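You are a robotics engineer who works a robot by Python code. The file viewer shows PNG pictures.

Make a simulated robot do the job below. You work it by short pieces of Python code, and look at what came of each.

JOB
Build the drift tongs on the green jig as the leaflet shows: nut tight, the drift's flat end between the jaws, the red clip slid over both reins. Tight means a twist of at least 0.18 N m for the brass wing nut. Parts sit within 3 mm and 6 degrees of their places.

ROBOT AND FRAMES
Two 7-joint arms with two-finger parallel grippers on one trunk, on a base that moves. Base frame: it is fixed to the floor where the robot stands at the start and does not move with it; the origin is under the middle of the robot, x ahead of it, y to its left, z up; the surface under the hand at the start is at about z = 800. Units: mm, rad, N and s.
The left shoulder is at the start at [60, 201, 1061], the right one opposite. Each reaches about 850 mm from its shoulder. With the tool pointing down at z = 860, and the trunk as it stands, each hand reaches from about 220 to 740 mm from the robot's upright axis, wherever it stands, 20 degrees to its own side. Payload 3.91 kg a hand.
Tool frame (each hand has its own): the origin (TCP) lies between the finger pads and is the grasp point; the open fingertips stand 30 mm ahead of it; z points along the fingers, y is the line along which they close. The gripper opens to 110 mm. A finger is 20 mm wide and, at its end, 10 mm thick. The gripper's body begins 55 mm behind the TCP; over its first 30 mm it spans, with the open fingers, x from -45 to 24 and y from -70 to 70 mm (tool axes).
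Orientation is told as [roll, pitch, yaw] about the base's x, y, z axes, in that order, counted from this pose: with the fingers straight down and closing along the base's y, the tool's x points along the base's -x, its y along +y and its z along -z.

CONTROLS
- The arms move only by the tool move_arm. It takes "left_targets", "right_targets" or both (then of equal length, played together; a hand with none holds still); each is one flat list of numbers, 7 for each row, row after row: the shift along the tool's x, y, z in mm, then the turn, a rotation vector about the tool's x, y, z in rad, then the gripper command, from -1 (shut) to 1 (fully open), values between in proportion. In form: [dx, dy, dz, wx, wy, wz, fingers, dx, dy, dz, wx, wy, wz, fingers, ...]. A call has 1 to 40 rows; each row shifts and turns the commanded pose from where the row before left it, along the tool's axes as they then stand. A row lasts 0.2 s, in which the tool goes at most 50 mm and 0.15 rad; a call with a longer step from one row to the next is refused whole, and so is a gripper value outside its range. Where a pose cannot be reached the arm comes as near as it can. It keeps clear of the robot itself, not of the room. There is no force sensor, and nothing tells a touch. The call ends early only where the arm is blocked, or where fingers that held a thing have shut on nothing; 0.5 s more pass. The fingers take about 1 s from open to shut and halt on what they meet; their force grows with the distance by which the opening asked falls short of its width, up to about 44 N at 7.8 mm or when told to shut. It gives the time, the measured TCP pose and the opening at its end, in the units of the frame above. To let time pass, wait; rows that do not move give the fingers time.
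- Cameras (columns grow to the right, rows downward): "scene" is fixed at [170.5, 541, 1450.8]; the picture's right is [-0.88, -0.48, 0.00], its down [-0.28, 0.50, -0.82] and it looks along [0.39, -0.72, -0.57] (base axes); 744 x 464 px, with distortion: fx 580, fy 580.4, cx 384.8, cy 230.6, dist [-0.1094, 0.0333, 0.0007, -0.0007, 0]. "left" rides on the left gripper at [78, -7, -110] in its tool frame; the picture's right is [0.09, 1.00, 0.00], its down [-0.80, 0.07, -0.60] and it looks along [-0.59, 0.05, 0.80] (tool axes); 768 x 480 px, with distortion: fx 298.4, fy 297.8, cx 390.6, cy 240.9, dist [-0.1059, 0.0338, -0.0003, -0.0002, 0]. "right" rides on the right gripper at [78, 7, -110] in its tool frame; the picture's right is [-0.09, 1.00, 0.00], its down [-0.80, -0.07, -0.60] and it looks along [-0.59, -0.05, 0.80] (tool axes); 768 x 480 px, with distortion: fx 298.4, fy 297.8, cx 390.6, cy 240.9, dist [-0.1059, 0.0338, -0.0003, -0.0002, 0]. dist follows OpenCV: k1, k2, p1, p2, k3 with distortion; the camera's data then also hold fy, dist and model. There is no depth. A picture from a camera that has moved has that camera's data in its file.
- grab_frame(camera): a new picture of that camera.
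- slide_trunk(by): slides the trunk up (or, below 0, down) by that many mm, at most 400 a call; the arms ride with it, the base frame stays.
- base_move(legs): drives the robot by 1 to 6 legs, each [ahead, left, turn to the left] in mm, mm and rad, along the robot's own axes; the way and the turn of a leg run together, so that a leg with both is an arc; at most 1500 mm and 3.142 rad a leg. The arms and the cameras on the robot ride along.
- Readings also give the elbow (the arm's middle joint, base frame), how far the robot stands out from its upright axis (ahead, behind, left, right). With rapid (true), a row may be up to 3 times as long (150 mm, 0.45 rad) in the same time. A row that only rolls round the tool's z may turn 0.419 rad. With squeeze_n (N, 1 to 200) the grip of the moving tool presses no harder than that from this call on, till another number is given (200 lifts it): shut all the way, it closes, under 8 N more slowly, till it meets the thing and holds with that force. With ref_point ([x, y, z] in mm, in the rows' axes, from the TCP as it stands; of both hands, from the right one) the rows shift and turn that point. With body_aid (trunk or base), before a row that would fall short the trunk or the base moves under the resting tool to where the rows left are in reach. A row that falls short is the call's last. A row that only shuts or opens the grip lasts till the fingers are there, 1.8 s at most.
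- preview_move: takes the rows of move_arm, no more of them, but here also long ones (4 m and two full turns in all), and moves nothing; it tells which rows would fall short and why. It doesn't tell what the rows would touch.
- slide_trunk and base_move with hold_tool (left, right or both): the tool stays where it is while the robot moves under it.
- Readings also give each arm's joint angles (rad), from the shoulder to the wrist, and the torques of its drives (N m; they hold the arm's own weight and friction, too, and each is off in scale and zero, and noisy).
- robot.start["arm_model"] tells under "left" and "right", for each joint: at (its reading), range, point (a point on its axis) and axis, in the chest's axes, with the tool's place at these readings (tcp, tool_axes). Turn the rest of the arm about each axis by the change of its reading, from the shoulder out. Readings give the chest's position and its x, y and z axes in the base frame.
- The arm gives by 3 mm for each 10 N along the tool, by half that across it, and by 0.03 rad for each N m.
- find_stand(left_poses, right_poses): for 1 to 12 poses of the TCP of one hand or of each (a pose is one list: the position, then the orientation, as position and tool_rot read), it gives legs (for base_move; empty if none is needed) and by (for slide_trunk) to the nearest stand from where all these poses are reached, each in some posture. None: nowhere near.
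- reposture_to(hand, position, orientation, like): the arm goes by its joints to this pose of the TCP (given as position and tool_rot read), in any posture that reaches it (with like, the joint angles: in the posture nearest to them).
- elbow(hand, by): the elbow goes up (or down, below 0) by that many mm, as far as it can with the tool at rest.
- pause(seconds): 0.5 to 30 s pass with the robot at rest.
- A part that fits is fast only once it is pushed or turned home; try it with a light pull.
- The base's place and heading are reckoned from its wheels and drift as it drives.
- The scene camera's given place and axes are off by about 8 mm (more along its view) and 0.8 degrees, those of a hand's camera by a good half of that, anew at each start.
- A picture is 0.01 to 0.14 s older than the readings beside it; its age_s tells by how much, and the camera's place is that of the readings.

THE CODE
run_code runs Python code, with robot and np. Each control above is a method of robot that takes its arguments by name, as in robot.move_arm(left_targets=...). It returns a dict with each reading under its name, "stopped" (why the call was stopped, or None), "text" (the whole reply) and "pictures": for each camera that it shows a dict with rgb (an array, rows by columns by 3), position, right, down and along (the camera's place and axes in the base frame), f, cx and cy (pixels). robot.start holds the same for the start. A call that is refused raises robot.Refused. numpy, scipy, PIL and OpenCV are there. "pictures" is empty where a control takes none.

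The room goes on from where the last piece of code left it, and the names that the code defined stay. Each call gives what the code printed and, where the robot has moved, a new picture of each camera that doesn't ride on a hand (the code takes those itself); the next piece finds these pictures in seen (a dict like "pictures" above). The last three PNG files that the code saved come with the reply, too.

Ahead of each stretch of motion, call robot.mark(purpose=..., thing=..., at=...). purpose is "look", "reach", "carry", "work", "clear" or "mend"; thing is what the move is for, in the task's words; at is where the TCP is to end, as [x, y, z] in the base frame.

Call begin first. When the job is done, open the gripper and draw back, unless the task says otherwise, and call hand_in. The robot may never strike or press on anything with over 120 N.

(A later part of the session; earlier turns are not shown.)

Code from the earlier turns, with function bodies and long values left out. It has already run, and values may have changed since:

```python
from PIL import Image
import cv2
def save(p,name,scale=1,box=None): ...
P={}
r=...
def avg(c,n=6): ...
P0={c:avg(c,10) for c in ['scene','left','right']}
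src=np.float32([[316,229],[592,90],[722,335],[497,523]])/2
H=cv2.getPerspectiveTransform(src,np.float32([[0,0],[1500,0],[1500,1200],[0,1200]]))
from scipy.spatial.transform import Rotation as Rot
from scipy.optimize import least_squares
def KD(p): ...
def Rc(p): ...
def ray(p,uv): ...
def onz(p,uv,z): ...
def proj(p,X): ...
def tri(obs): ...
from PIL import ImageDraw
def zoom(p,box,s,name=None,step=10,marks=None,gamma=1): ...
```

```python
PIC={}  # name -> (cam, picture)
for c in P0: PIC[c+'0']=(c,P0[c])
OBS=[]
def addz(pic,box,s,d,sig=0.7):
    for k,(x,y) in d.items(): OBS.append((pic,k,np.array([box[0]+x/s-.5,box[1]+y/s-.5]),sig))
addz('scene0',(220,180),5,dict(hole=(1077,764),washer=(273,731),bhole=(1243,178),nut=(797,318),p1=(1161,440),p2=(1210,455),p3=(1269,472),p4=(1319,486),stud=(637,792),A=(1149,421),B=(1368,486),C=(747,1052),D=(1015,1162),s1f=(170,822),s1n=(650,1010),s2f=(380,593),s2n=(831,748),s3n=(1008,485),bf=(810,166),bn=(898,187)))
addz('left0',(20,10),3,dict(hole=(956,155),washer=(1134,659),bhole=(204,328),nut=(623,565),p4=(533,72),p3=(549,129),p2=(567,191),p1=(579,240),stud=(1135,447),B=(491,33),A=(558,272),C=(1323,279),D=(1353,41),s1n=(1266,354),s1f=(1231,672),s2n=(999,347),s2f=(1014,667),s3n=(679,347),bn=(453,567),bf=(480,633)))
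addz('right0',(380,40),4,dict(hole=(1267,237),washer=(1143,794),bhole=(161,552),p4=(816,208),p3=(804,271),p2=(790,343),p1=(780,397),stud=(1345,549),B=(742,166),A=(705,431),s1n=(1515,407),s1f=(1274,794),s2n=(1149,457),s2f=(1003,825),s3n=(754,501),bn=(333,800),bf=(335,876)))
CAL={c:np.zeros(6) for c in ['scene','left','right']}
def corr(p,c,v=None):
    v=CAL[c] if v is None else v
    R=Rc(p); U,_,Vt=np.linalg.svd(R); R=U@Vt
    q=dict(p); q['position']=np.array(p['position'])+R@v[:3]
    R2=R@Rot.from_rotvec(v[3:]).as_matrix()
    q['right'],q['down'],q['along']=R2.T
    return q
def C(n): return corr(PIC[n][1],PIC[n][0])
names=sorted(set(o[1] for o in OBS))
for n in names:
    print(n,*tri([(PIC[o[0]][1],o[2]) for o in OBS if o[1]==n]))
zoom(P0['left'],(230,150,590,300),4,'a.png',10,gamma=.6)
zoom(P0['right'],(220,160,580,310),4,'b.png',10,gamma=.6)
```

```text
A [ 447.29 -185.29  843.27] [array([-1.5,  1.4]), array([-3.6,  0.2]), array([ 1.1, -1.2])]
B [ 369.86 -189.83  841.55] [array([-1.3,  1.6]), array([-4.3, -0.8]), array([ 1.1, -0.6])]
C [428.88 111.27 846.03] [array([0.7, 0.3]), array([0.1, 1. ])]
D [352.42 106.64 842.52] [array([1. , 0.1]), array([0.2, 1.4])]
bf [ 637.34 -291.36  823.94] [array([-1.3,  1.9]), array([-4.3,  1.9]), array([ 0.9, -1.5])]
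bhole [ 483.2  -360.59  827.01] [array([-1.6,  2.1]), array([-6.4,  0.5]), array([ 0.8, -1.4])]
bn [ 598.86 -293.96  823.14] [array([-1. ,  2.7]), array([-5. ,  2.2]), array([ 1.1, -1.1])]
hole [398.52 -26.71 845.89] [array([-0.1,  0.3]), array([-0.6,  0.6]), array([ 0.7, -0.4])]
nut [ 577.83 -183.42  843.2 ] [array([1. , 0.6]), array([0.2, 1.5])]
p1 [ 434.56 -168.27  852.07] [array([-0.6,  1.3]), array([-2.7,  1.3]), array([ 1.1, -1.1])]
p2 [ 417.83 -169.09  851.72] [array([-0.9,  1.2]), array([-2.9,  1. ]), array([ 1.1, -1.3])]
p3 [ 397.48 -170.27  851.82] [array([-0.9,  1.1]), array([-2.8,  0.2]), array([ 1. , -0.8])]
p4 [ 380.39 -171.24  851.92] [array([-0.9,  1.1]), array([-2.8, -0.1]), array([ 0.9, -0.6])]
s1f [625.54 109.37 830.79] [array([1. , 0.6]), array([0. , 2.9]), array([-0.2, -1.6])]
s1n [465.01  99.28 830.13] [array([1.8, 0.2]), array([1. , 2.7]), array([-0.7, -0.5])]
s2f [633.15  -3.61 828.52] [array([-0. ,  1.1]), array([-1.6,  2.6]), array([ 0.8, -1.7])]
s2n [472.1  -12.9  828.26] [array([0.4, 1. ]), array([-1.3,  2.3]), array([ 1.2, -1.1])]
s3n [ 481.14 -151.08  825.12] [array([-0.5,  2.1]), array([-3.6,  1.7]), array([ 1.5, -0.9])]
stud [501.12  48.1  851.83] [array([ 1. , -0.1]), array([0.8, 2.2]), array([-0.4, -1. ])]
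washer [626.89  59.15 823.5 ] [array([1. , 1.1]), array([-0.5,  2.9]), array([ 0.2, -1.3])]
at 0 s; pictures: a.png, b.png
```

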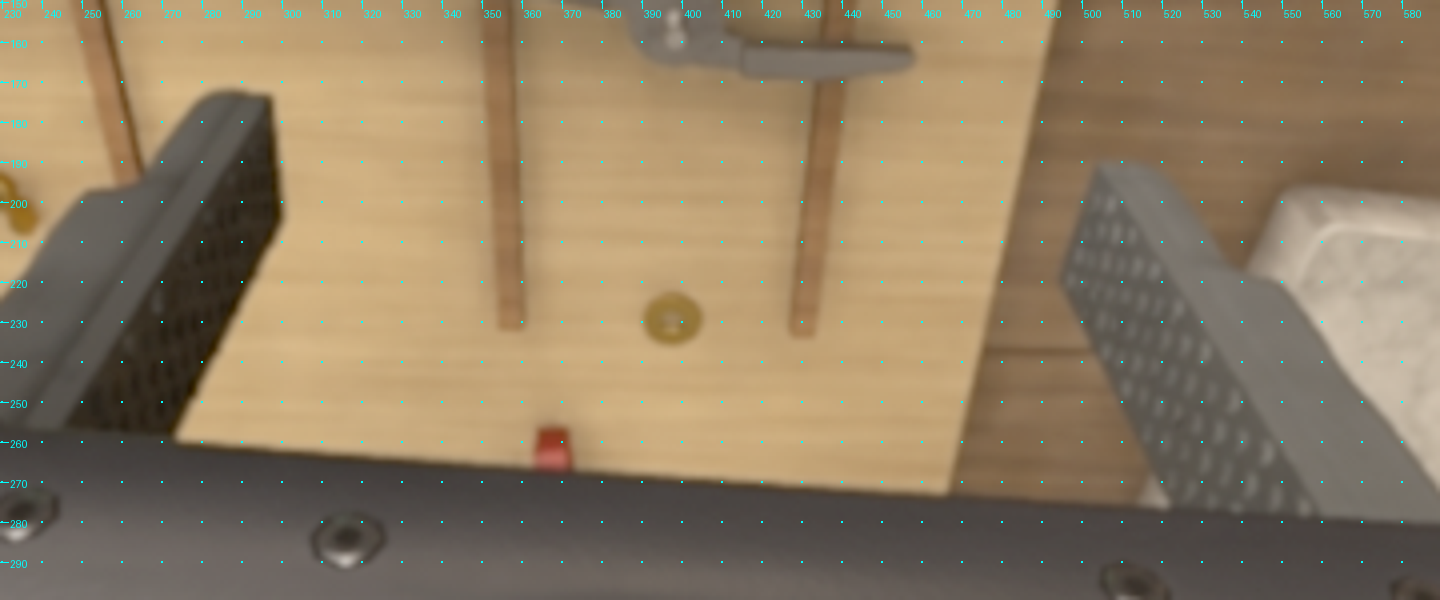

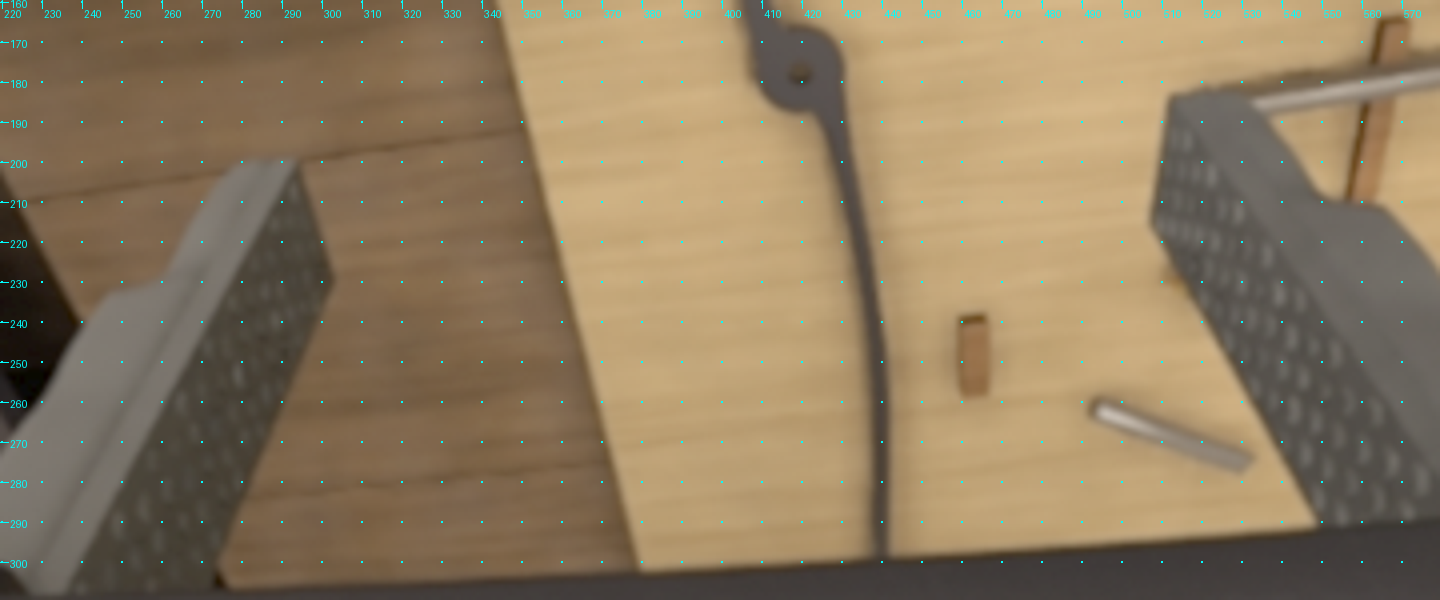

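```python
R0=np.diag([-1.,1,-1])
def Rrpy(r): return Rot.from_euler('xyz',r).as_matrix()@R0
def rpyR(R): return Rot.from_matrix(R@R0).as_euler('xyz')
ST=robot.start
def pose(h,st=None):
    st=st or ST
    return np.array(st[h+'_position'],float),Rrpy(st[h+'_tool_rot'])
KN=[] # known world points
def addk(pic,h,box,s,lst,sig=0.7,st=None):
    t,R=pose(h,st)
    for X,(x,y) in lst: KN.append((pic,t+R@np.array(X,float),np.array([box[0]+x/s-.5,box[1]+y/s-.5]),sig))
addk('left0','left',(230,150),4,[((10,-55,30),(272,95)),((-10,-55,30),(283,218)),((10,55,30),(1098,164)),((-10,55,30),(1059,282))])
addk('right0','right',(220,160),4,[((10,-55,30),(299,158)),((-10,-55,30),(335,280)),((10,55,30),(1171,96)),((-10,55,30),(1150,224))])
addk('scene0','left',(220,180),5,[((10,55,30),(751,348)),((-10,-55,30),(912,92)),((10,-55,30),(977,111))],1.5)
for k in KN: print(k[0],proj(PIC[k[0]][1],k[1])-k[2])
LEV=[['A','B','C','D','hole'],['p1','p2','p3','p4'],['s1f','s1n','s2f','s2n','s3n','bf','bn']]
PT={}
def BA(verbose=True):
    global CAL
    from collections import Counter
    cnt=Counter(o[1] for o in OBS)
    names=sorted(n for n in cnt if cnt[n]>1)
    cams=['scene','left','right']
    pics=[n for n in PIC if PIC[n][0]!='scene' and any(o[0]==n for o in OBS)]
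    X0=[tri([(C(o[0]),o[2]) for o in OBS if o[1]==n])[0] for n in names]
    x0=np.r_[np.concatenate([CAL[c] for c in cams]),np.ravel(X0),np.zeros(6*len(pics))]
    sg={'scene':np.r_[6,6,10,[.01]*3],'left':np.r_[3,3,5,[.006]*3],'right':np.r_[3,3,5,[.006]*3]}
    sp=np.r_[[.4]*3,[.0015]*3]
    def f(x,det=False):
        cal={c:x[6*i:6*i+6] for i,c in enumerate(cams)}
        X=dict(zip(names,x[18:18+3*len(names)].reshape(-1,3)))
        dp=dict(zip(pics,x[18+3*len(names):].reshape(-1,6)))
        Q0={n:corr(p,c,cal[c]) for n,(c,p) in PIC.items() if any(k[0]==n for k in KN)}
        Q={n:corr(p,c,cal[c]+dp.get(n,0)) for n,(c,p) in PIC.items() if n in pics or c=='scene'}
        r=[(proj(Q[o[0]],X[o[1]])-o[2])/o[3] for o in OBS if o[1] in X]
        rk=[(proj(Q0[k[0]],k[1])-k[2])/k[3] for k in KN]
        if det:
            for o,e in zip([o for o in OBS if o[1] in X],r):
                if np.abs(e).max()>1.8: print('  out',o[0],o[1],e*o[3])
            print('rms',np.sqrt(np.mean(np.square(r))),'known',np.sqrt(np.mean(np.square(rk))))
        r+=rk
        for L in LEV:
            z=np.array([X[n][2] for n in L if n in X]); r.append((z-z.mean())/.4)
        r+=[cal[c]/sg[c] for c in cams]+[dp[n]/sp for n in pics]
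        return np.concatenate(r)
    s=least_squares(f,x0,loss='soft_l1',f_scale=1.5,x_scale='jac')
    f(s.x,True)
    for i,c in enumerate(cams): CAL[c]=s.x[6*i:6*i+6].copy(); print(c,CAL[c][:3],np.degrees(CAL[c][3:]))
    sd=np.sqrt(np.diag(np.linalg.inv(s.jac.T@s.jac)))
    for i,n in enumerate(names):
        PT[n]=s.x[18+3*i:21+3*i].copy()
        if verbose: print(n,PT[n],sd[18+3*i:21+3*i])
BA()
def ortho(p,z,xr,yr,s,name=None,step=10,gamma=1,marks=None):
    # view from above: up=+x, left=+y
    xs=np.arange(xr[1],xr[0],-1/s)-.5/s; ys=np.arange(yr[1],yr[0],-1/s)-.5/s
    Xg,Yg=np.meshgrid(xs,ys,indexing='ij')
    uv=proj(p,np.c_[Xg.ravel(),Yg.ravel(),np.full(Xg.size,z)]).reshape(*Xg.shape,2).astype(np.float32)
    rgb=p['rgb']
    if gamma!=1: rgb=(255*(rgb/255.)**gamma).astype(np.uint8)
    im=Image.fromarray(cv2.remap(rgb,uv[...,0],uv[...,1],cv2.INTER_CUBIC))
    if step:
        d=ImageDraw.Draw(im)
        gx=range(int(-(-xr[0]//step)*step),int(xr[1]),step); gy=range(int(-(-yr[0]//step)*step),int(yr[1]),step)
        for x in gx:
            d.text((2,(xr[1]-x)*s-5),str(x),fill='cyan')
            for y in gy: d.rectangle([(yr[1]-y)*s-1,(xr[1]-x)*s-1,(yr[1]-y)*s,(xr[1]-x)*s],fill='cyan')
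        for y in gy: d.text(((yr[1]-y)*s-8,2),str(y),fill='cyan')
        if marks is not None:
            for m in marks:
                a,b=(yr[1]-m[1])*s,(xr[1]-m[0])*s; d.ellipse([a-1.5,b-1.5,a+1.5,b+1.5],fill='magenta')
    if name: im.save(name)
    return im
ortho(C('left0'),835,(330,780),(-420,180),2.5,'a.png',20,.7)
ortho(C('right0'),835,(330,780),(-420,180),2.5,'b.png',20,.7)
ortho(C('scene0'),835,(330,780),(-420,180),2.5,'c.png',20,.8)
```

```text
left0 [-11.73   5.48]
left0 [-10.31   8.03]
left0 [-7.96  4.44]
left0 [-8.25  6.06]
right0 [-9.66 -3.18]
right0 [-8.47 -2.45]
right0 [-16.73  -4.68]
right0 [-15.52  -3.22]
scene0 [ 3.11 -0.74]
scene0 [-0.02  0.72]
scene0 [1.07 0.89]
rms 0.45914907516762976 known 1.0051451425327624
scene [ 4.47 -2.37 -0.54] [-0.27 -0.28 -0.61]
left [-3.38  3.76 -2.3 ] [ 0.1  -0.59 -0.27]
right [-4.73 -2.87  4.66] [-0.2  -0.61 -0.35]
A [ 450.15 -196.52  835.82] [1.28 0.94 1.66]
B [ 371.34 -201.17  835.65] [1.11 0.95 1.65]
C [431.3  105.64 835.82] [1.39 1.35 1.68]
D [352.4  101.01 835.66] [1.23 1.23 1.67]
bf [ 642.98 -302.72  817.17] [2.19 1.33 2.07]
bhole [ 485.61 -371.77  823.68] [1.64 1.21 2.45]
bn [ 603.42 -305.06  817.1 ] [1.98 1.31 2.07]
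hole [400.53 -36.26 835.71] [1.14 0.96 1.66]
nut [ 595.36 -210.57  817.45] [3.21 3.4  4.7 ]
p1 [ 436.69 -179.55  845.39] [1.18 0.89 1.56]
p2 [ 419.78 -180.42  845.35] [1.15 0.88 1.56]
p3 [ 399.16 -181.7   845.42] [1.1  0.89 1.56]
p4 [ 381.79 -182.78  845.47] [1.08 0.9  1.56]
s1f [632.58 103.79 817.28] [2.14 1.61 2.08]
s1n [468.3   92.71 817.25] [1.47 1.33 2.06]
s2f [639.89 -11.5  817.15] [2.1  1.34 2.07]
s2n [475.58 -21.98 817.12] [1.38 1.13 2.03]
s3n [ 484.23 -161.89  817.08] [1.39 1.1  2.04]
stud [505.16  40.74 840.56] [1.45 1.22 2.03]
washer [633.69  52.39 811.09] [2.14 1.47 2.41]
at 0 s; pictures: a.png, b.png, c.png
```

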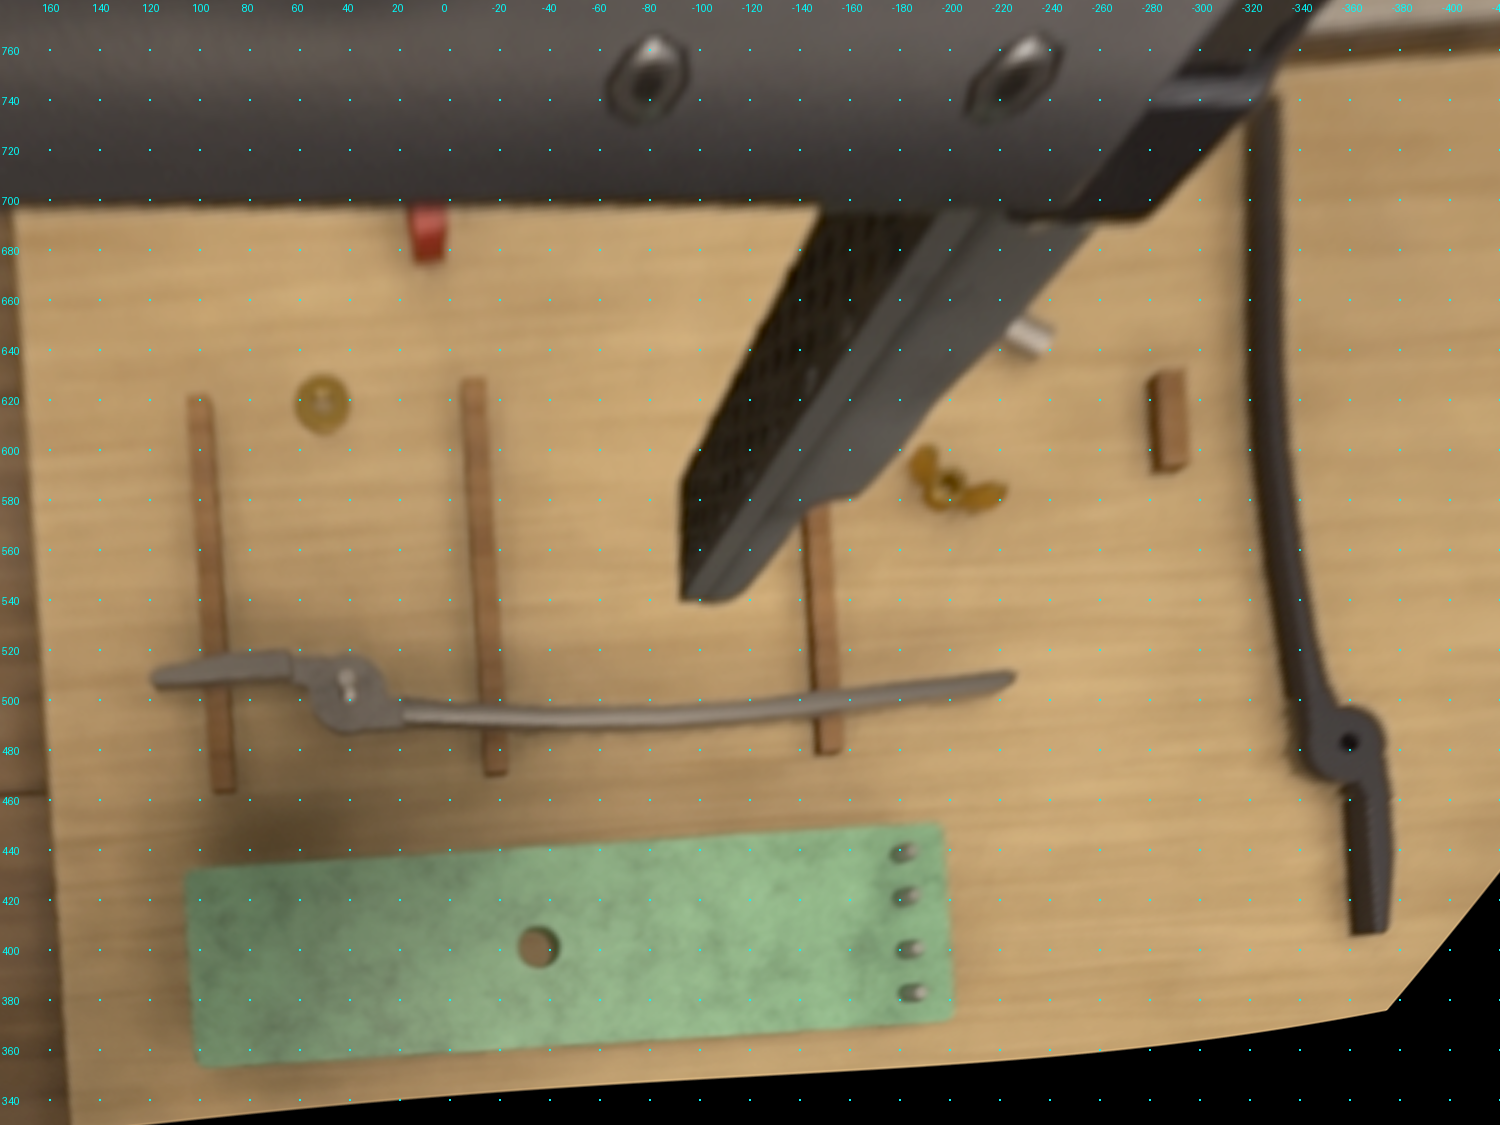

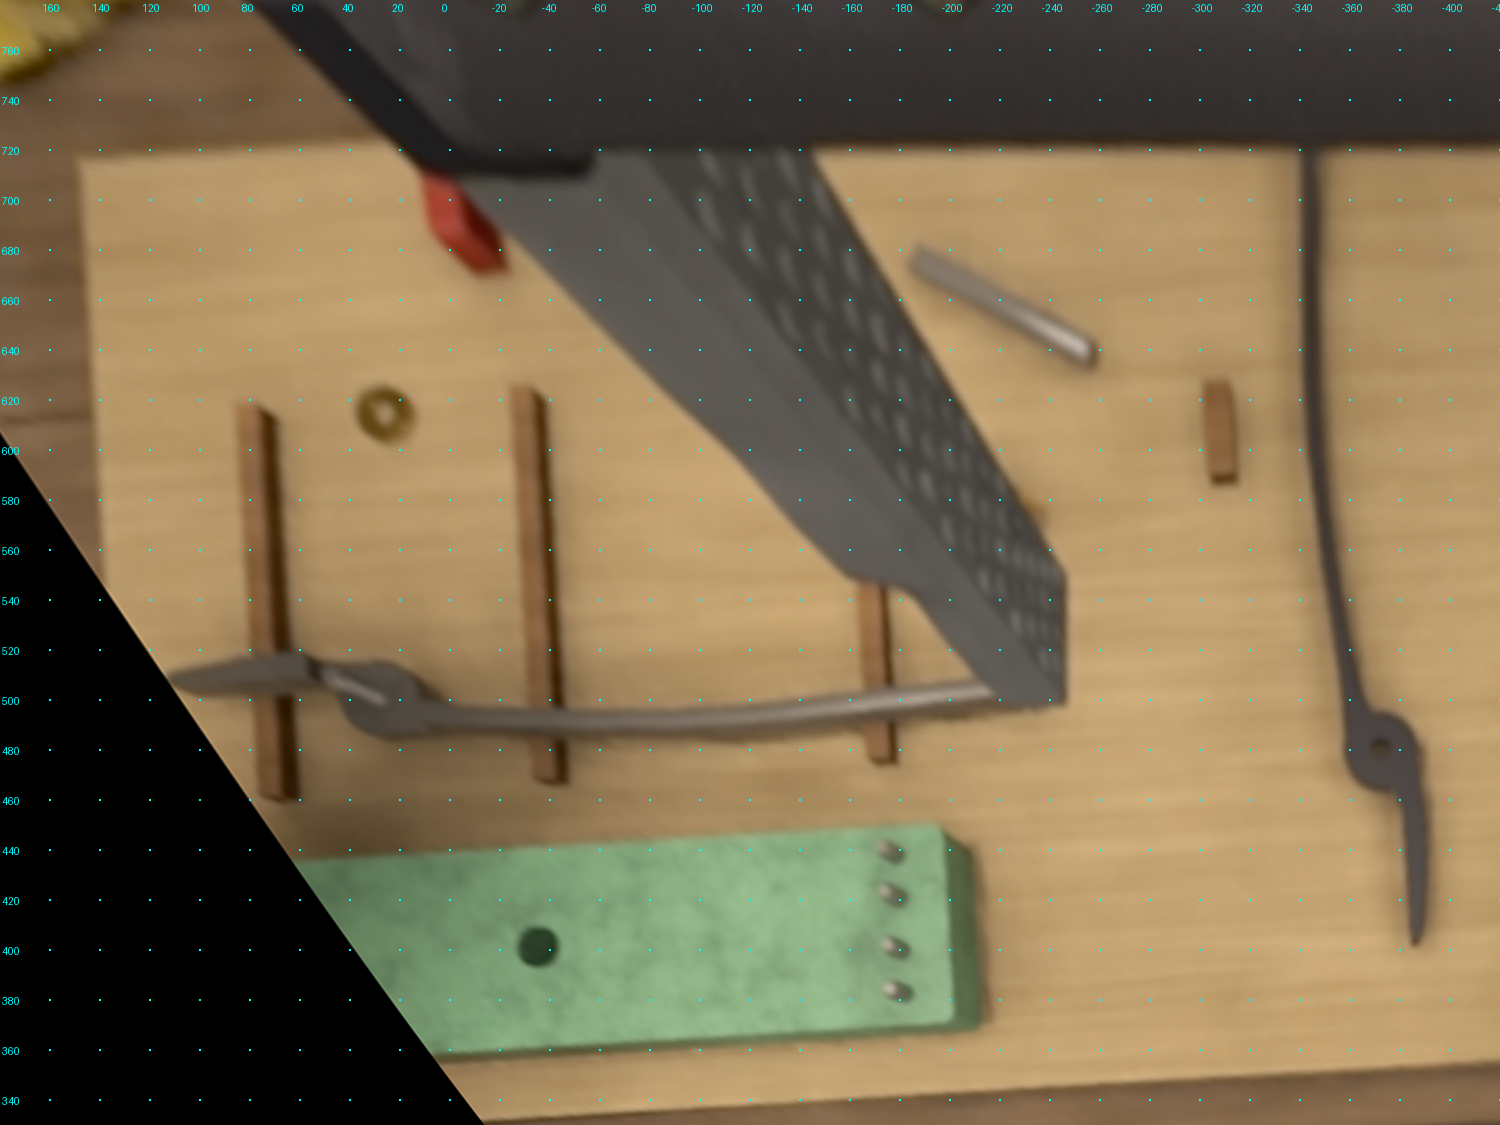

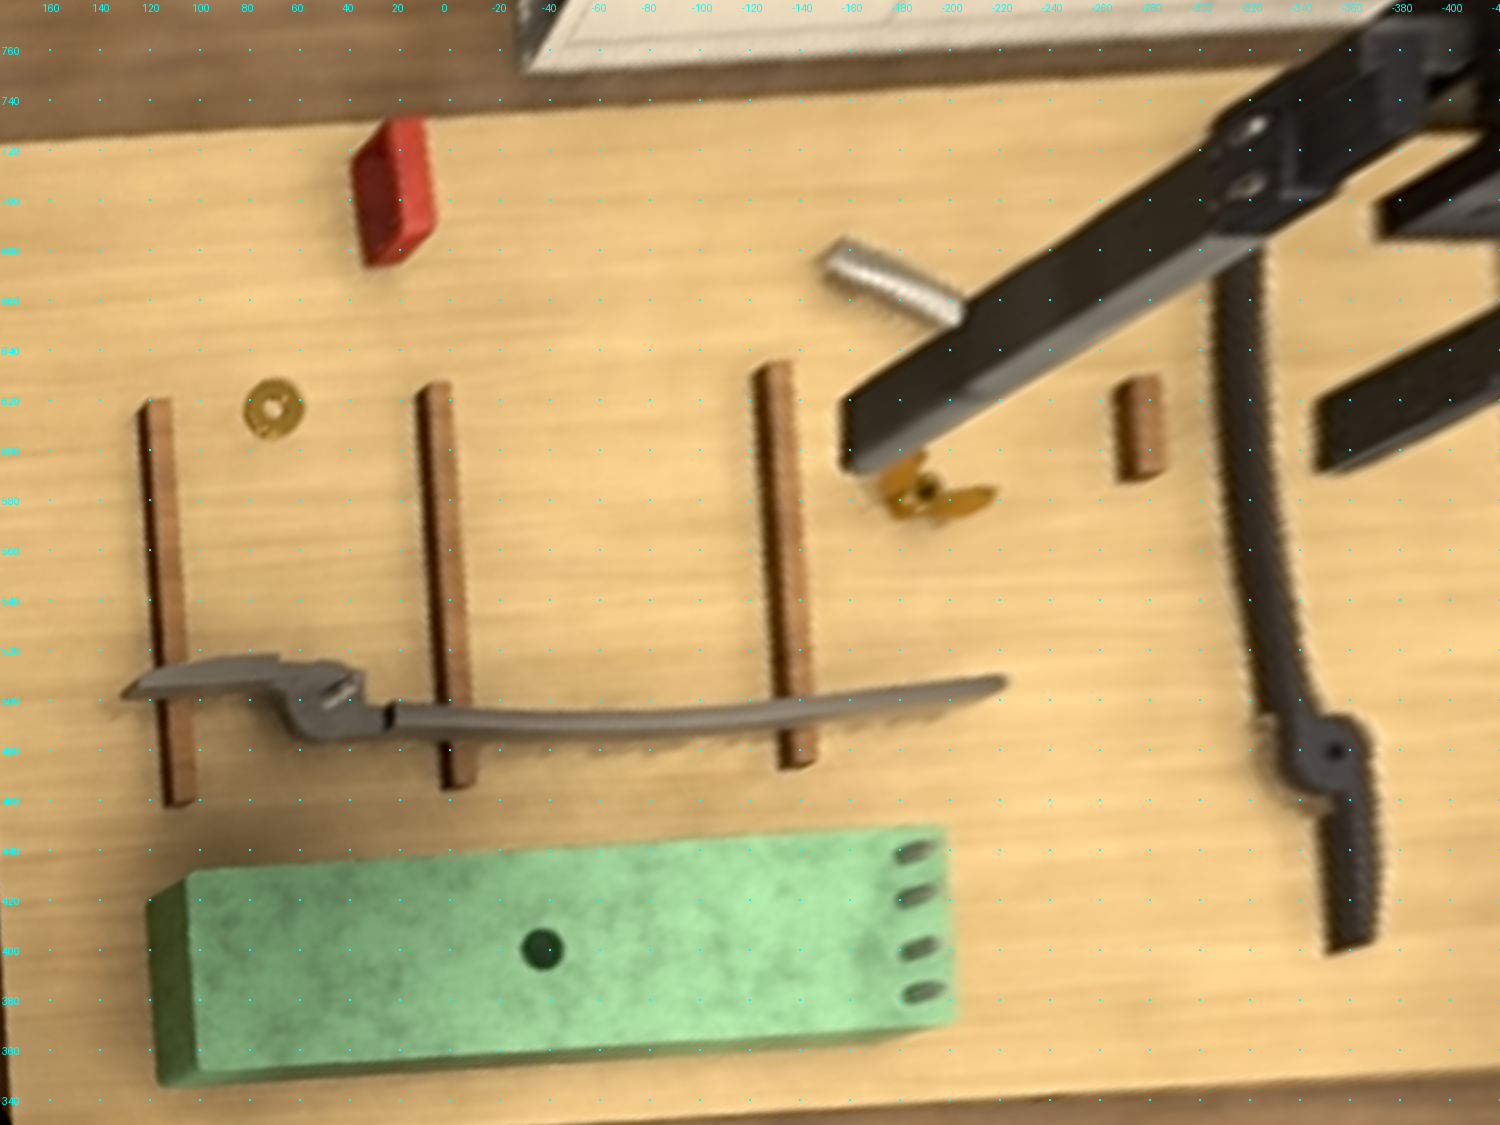

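```python
zoom(P0['left'],(100,270,190,370),12,'a.png',10,gamma=.7)
ims=[ortho(C(n),z,(475,535),(-250,140),4,None,10,.7) for n,z in [('left0',828),('right0',828),('scene0',828),('left0',823),]]
def vcat(ims,name):
    W=max(i.width for i in ims);Hh=sum(i.height+4 for i in ims);o=Image.new('RGB',(W,Hh));y=0
    for i in ims:o.paste(i,(0,y));y+=i.height+4
    if name:o.save(name)
    return o
def hcat(ims,name):
    W=sum(i.width+4 for i in ims);Hh=max(i.height for i in ims);o=Image.new('RGB',(W,Hh));y=0
    for i in ims:o.paste(i,(y,0));y+=i.width+4
    if name:o.save(name)
    return o
vcat(ims,'b.png')
hcat([zoom(P0['scene'],(305,325,375,390),8,None,10,gamma=.7),zoom(P0['scene'],(445,195,515,260),8,None,10,gamma=.5),zoom(P0['scene'],(225,270,285,335),8,None,10,gamma=.5)],'c.png')
```

```text
at 0 s; pictures: a.png, b.png, c.png
```

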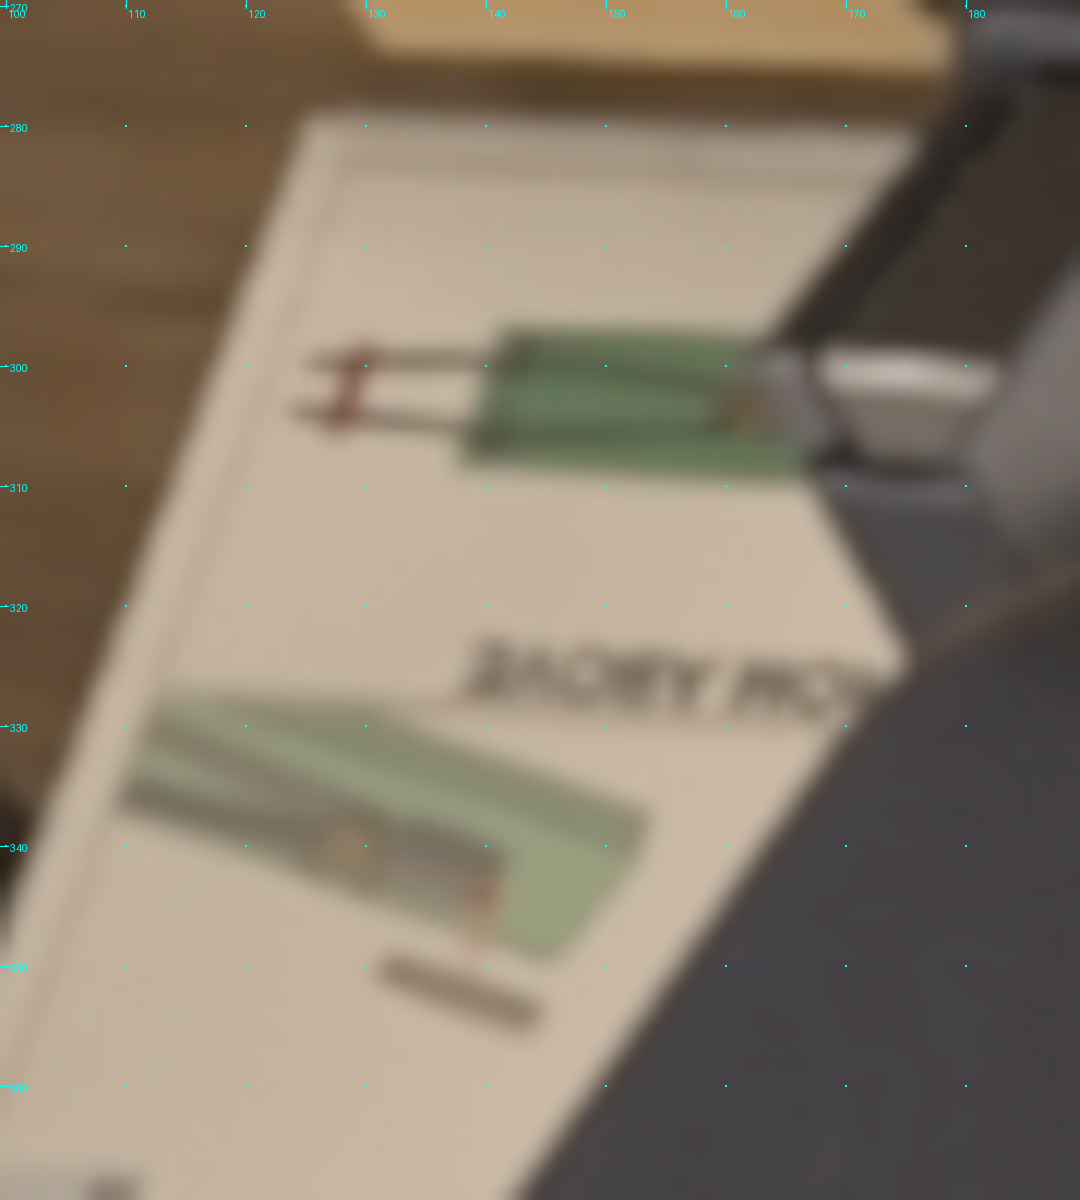

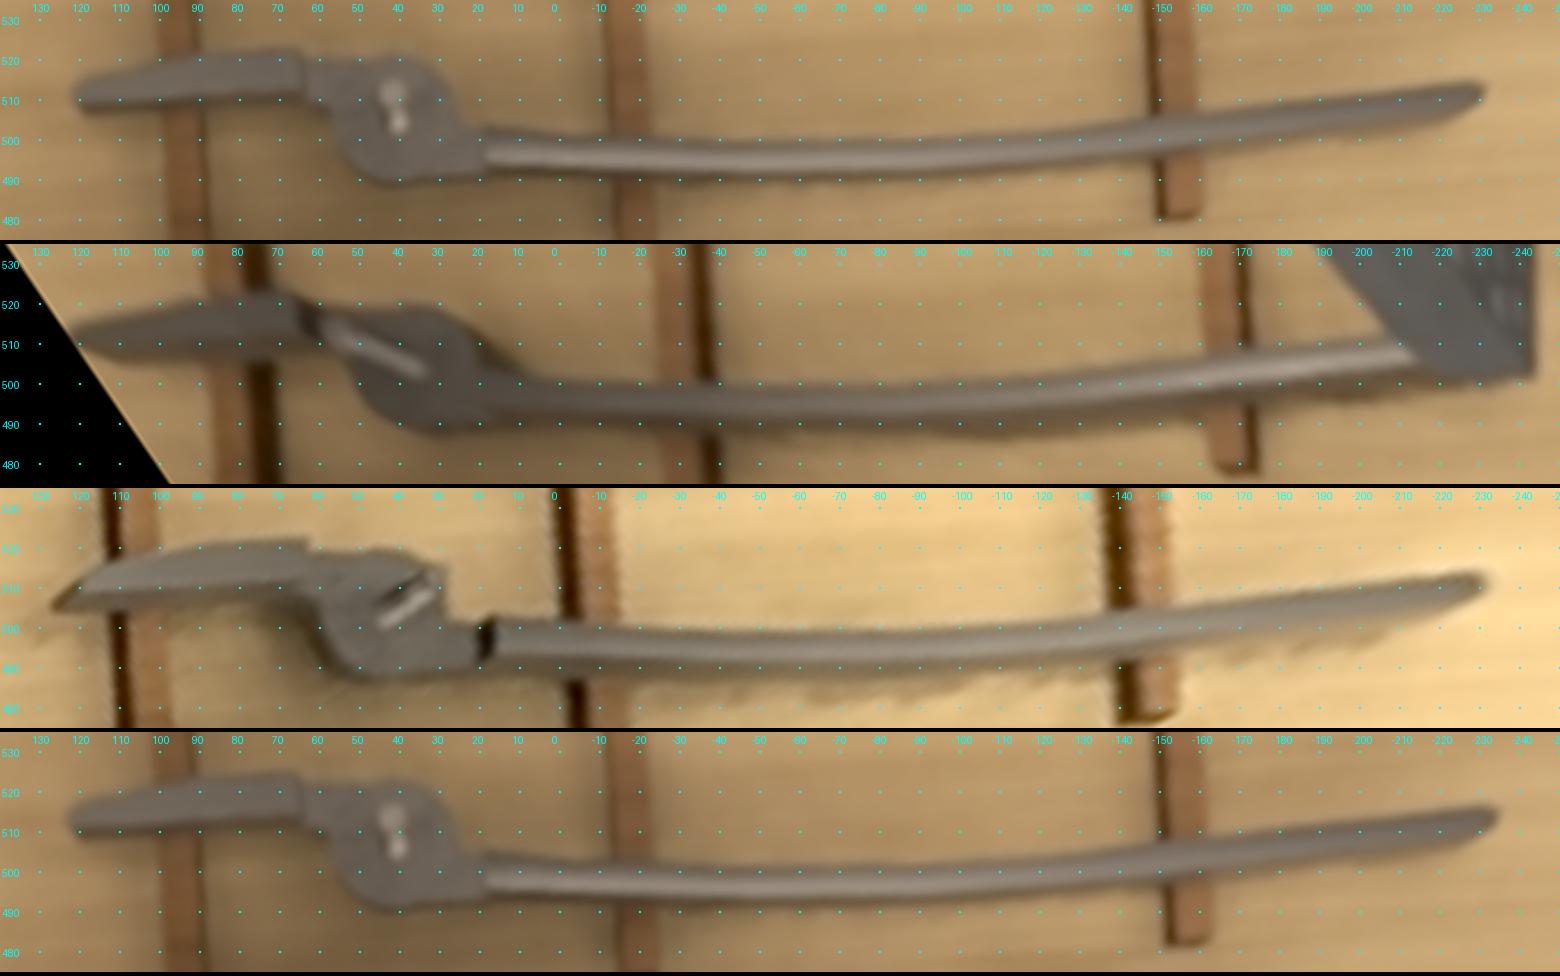

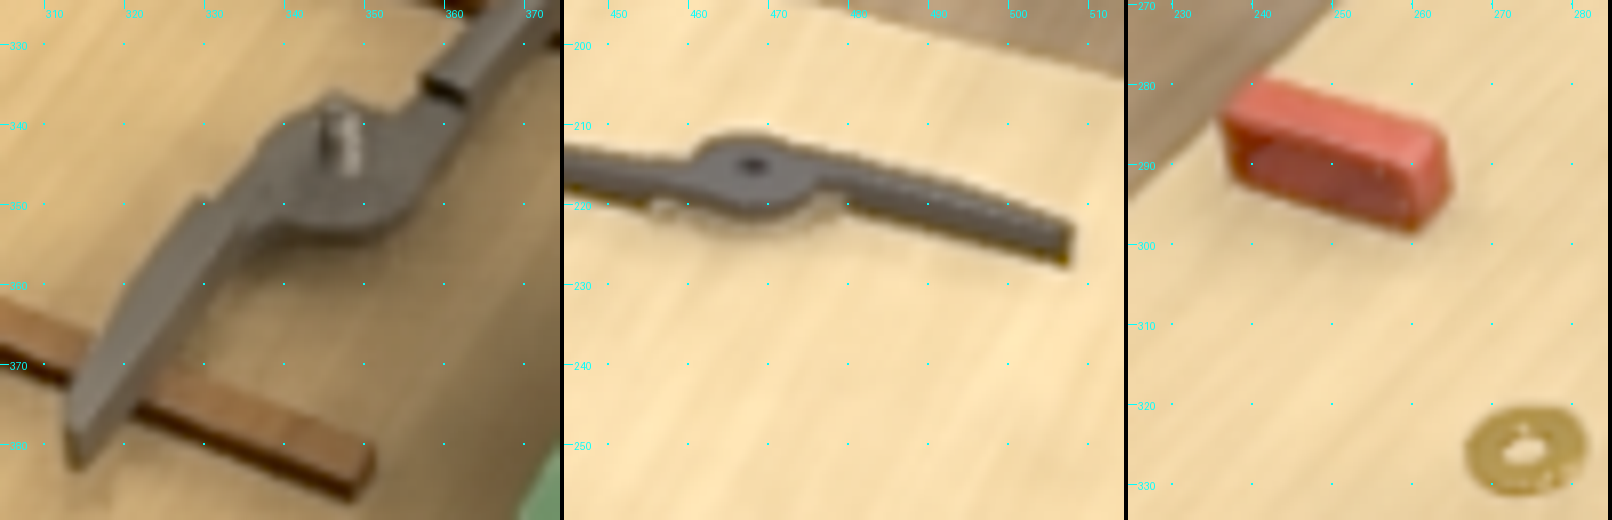

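```python
CMD={h:pose(h) for h in ['left','right']}
GR={'left':1.,'right':1.}
def Ry(deg,pitch=0,roll=0): return Rrpy(np.radians([roll,pitch,deg]))
def g(mm): return float(np.clip(mm/55.-1,-1,1))
def plan(h,wps,v=42,w=0.135,n=None,blend=30,start=None,ease=True):
    # wps: list of (pos,R or None); corners are rounded; eased at both ends
    p,R=start or CMD[h]; Ps=[np.array(p,float)];Rs=[R]
    for q,Q in wps: Ps.append(np.array(q,float));Rs.append(Rs[-1] if Q is None else Q)
    rv=[Rot.from_matrix(Rs[i].T@Rs[i+1]).as_rotvec() for i in range(len(wps))]
    L=[max(np.linalg.norm(Ps[i+1]-Ps[i])/v,np.linalg.norm(rv[i])/w,1e-6) for i in range(len(wps))]
    S=np.r_[0,np.cumsum(L)];T=S[-1]
    def lin(s): return np.array([np.interp(s,S,[q[k] for q in Ps]) for k in range(3)])
    def pos(s):
        for i in range(1,len(wps)):
            a=min(.5,blend/max(np.linalg.norm(Ps[i]-Ps[i-1]),1e-6))*L[i-1]; b=min(.5,blend/max(np.linalg.norm(Ps[i+1]-Ps[i]),1e-6))*L[i]
            if S[i]-a<s<S[i]+b:
                t=(s-S[i]+a)/(a+b); return (1-t)**2*lin(S[i]-a)+2*t*(1-t)*Ps[i]+t*t*lin(S[i]+b)
        return lin(s)
    def rot(s):
        i=min(np.searchsorted(S,s,'right')-1,len(wps)-1); return Rs[i]@Rot.from_rotvec(rv[i]*min(1,(s-S[i])/L[i])).as_matrix()
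    N=n or 1
    while True:
        k=np.arange(N)+.5; sp=np.minimum(1,np.minimum(k,N-k)/1.5) if ease else np.ones(N)
        ss=np.cumsum(sp)/sp.sum()*T
        out=[(pos(s),rot(s)) for s in ss]
        st=np.linalg.norm(np.diff([Ps[0]]+[o[0] for o in out],axis=0),axis=1).max()
        if n or (sp.max()/sp.sum()*T<=1.0 and st<49): return out
        N+=1
def rows(h,path,grip=None,start=None):
    p,R=start or CMD[h];o=[]
    for i,(q,Q) in enumerate(path):
        gg=GR[h] if grip is None else (grip[i] if np.ndim(grip) else grip)
        o+=list(R.T@(q-p))+list(Rot.from_matrix(R.T@Q).as_rotvec())+[gg];p,R=q,Q
    return [float(x) for x in o]
def rep(h):
    p,R=pose(h);cp,cR=CMD[h]
    print(h,'t',ST['time'],'pos',p,'rpy°',np.degrees(ST[h+'_tool_rot']),'err',p-cp,np.degrees(Rot.from_matrix(R@cR.T).as_rotvec()),'open',ST[h+'_opening'],'stopped',ST['stopped'])
    print('   q',ST[h+'_joint angles'],'tau',ST[h+'_joint torques'])
def run(h,path,grip=None,quiet=False,**kw):
    global ST
    r=rows(h,path,grip)
    ST=robot.move_arm(**{h+'_targets':r},**kw)
    CMD[h]=path[-1];GR[h]=r[-1]
    if not quiet or ST['stopped']: rep(h)
    if ST['stopped']: print(ST['text'])
    return ST
def go(h,wps,grip=None,v=42,w=.135,n=None,blend=30,**kw): return run(h,plan(h,wps,v,w,n,blend),grip,**kw)
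def prev(h,wps,start=None,**kw):
    r=robot.preview_move(**{h+'_targets':rows(h,[(np.array(p,float),R) for p,R in wps])});print(r['text']);return r
def grip(h,val,**kw): return run(h,[CMD[h]],val,**kw)
PST={}
def snap(c,name,n=5):
    PIC[name]=(c,avg(c,n));PST[name]={k:v for k,v in ST.items() if k!='pictures'};return C(name)
prev('left',[((495,-38,900),Ry(-90)),((495,-38,848),Ry(-90)),((495,-38,900),Ry(-90)),((390,-115,900),Ry(-90)),((390,-115,866),Ry(-90))])
```

```text
every row is in reach
at 0 s; pictures: scene
```

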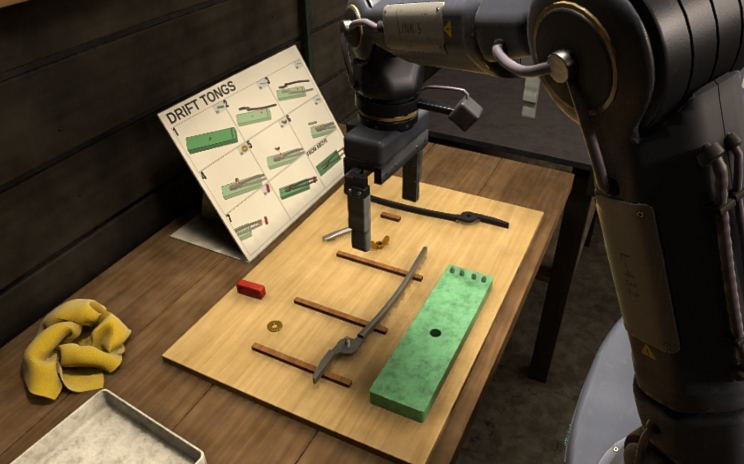

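```python
robot.mark(purpose='reach',thing='grey tong half with the stud',at=[495,-38,849])
go('left',[((495,-38,895),Ry(-90))],g(40))
p=snap('left','l1');s=snap('scene','s1')
save(p,'a.png',2)
```

```text
left t 3.8 pos [495.9 -38.2 896. ] rpy° [  0.     0.23 -90.07] err [ 0.9 -0.2  1. ] [ 0.23 -0.   -0.07] open 40.5 stopped None
   q [-0.38, 0.997, 0.199, 1.408, -0.571, 1.007, -0.696] tau [-6.36, -16.35, 2.02, -3.67, -0.1, -0.16, 0.13]
at 4 s; pictures: scene, a.png
```

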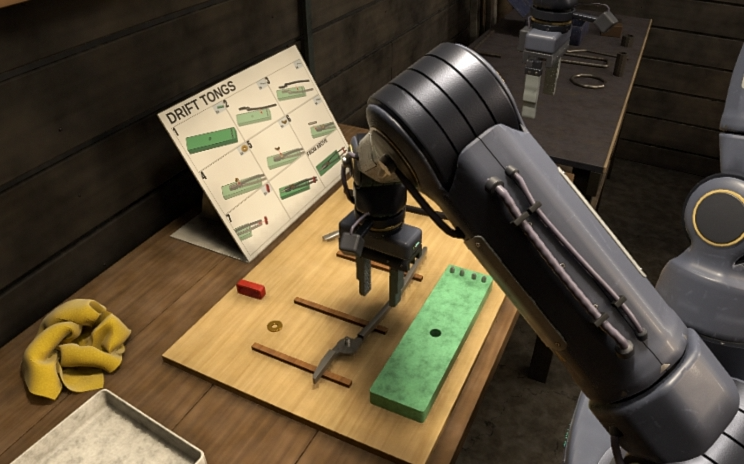

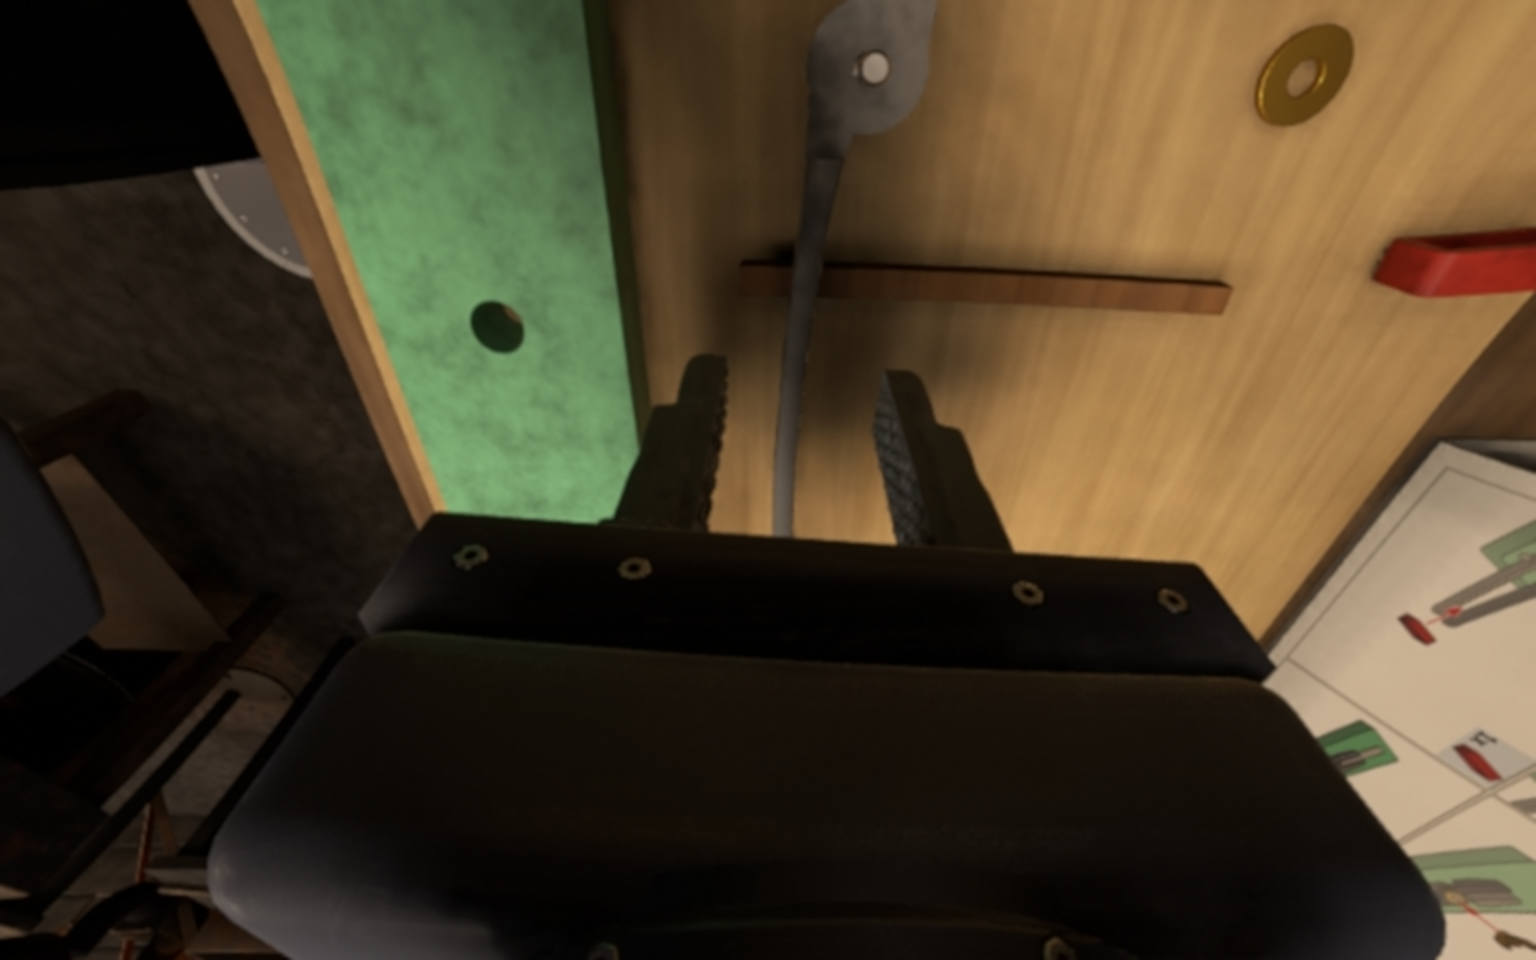

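```python
from scipy.ndimage import map_coordinates,gaussian_filter1d
def samp(p,X):
    uv=proj(p,X.reshape(-1,3))
    return np.stack([map_coordinates(p['rgb'][...,k].astype(float),[uv[:,1],uv[:,0]],order=1,mode='nearest') for k in range(3)],-1).reshape(*X.shape[:-1],3)
def circ(p,c,r,dr=2.5,sign=0,angs=None,wt=None,it=3,fixr=False):
    c=np.array(c,float); a=np.radians(np.arange(0,360,7.5) if angs is None else angs)
    for _ in range(it):
        rs=np.linspace(r-dr,r+dr,81); D=np.c_[np.cos(a),np.sin(a),0*a]
        I=samp(p,c+D[:,None]*rs[None,:,None])
        px=np.linalg.norm(c-p['position'])/p['f']
        G=gaussian_filter1d(I,.45*px/(rs[1]-rs[0]),axis=1,order=1,mode='nearest')
        G=np.linalg.norm(G,axis=2) if sign==0 else sign*(G@np.array(wt if wt is not None else [1,1,1.]))
        E=c+D*rs[G.argmax(1)][:,None]
        s=least_squares(lambda x:np.hypot(E[:,0]-x[0],E[:,1]-x[1])-(r if fixr else x[2]),[c[0],c[1],r],loss='soft_l1',f_scale=.2)
        c[:2]=s.x[:2]; r=r if fixr else s.x[2]
    return c,round(r,2),round(float(np.std(s.fun)),2)
def setobs(pic,n,uv,sig):
    global OBS
    OBS=[o for o in OBS if not(o[0]==pic and o[1]==n)]+[(pic,n,np.array(uv,float),sig)]
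def cobs(pic,n,r,sig=.3,uv=None,**kw):
    p=C(pic);c0=PT[n] if uv is None else onz(p,uv,PT[n][2]);c,r,e=circ(p,c0,r,**kw);print(pic,n,c,r,e);setobs(pic,n,proj(p,c),sig)
for pic in ['scene0','left0','right0','l1']:
    cobs(pic,'hole',8.5,sign=1);cobs(pic,'washer',12,sign=1,wt=[.3,.3,1])
cobs('l1','stud',4,uv=(437,33),sign=-1,dr=1.5)
addz('l1',(0,0),2,dict(s2n=(741,280),s2f=(1227,301)),1)
BA()
ortho(C('l1'),829,(470,540),(-110,60),8,'a.png',10,.7)
zoom(C('l1'),(620,200,768,480),4,'b.png',20,gamma=.8)
```

```text
scene0 hole [399.9  -36.36 835.71] 8.41 0.17
scene0 washer [633.67  52.53 811.09] 12.52 0.42
left0 hole [401.08 -35.42 835.71] 8.58 0.11
left0 washer [634.34  52.77 811.09] 12.28 0.4
right0 hole [400.98 -35.99 835.71] 8.18 0.15
right0 washer [633.78  52.69 811.09] 12.21 0.44
l1 hole [399.73 -36.15 835.71] 8.48 0.08
l1 washer [632.69  52.67 811.09] 12.57 0.28
l1 stud [505.04  40.78 840.56] 3.06 0.03
rms 0.49112816804441517 known 1.0233168704486837
scene [ 3.56 -2.6   0.17] [-0.29 -0.21 -0.65]
left [-3.62  4.02 -2.25] [ 0.2  -0.51 -0.24]
right [-4.88 -2.65  4.67] [-0.12 -0.55 -0.37]
A [ 449.61 -196.18  836.15] [0.81 0.8  0.9 ]
B [ 370.88 -200.9   835.99] [0.68 0.81 0.9 ]
C [430.78 105.73 836.17] [0.93 0.93 0.93]
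D [351.95 101.1  836.02] [0.81 0.86 0.92]
bf [ 642.11 -302.05  817.45] [1.38 1.15 1.14]
bhole [ 485.18 -371.36  823.67] [1.11 1.1  1.58]
bn [ 602.64 -304.44  817.39] [1.29 1.18 1.14]
hole [400.19 -35.86 836.09] [0.49 0.52 0.8 ]
nut [ 594.52 -209.92  817.78] [2.77 3.31 4.3 ]
p1 [ 436.2  -179.25  845.65] [0.73 0.75 0.93]
p2 [ 419.31 -180.13  845.61] [0.72 0.74 0.93]
p3 [ 398.69 -181.43  845.68] [0.68 0.75 0.92]
p4 [ 381.34 -182.52  845.74] [0.66 0.76 0.92]
s1f [631.67 104.01 817.6 ] [1.18 1.06 1.15]
s1n [467.55  92.97 817.61] [0.87 0.9  1.13]
s2f [639.26 -10.99 817.45] [1.07 0.81 1.13]
s2n [474.73 -21.55 817.44] [0.67 0.67 1.1 ]
s3n [ 483.63 -161.53  817.38] [0.85 0.97 1.12]
stud [505.06  40.81 840.96] [0.56 0.51 1.37]
washer [632.84  52.76 811.41] [0.94 0.73 1.23]
at 4 s; pictures: a.png, b.png
```

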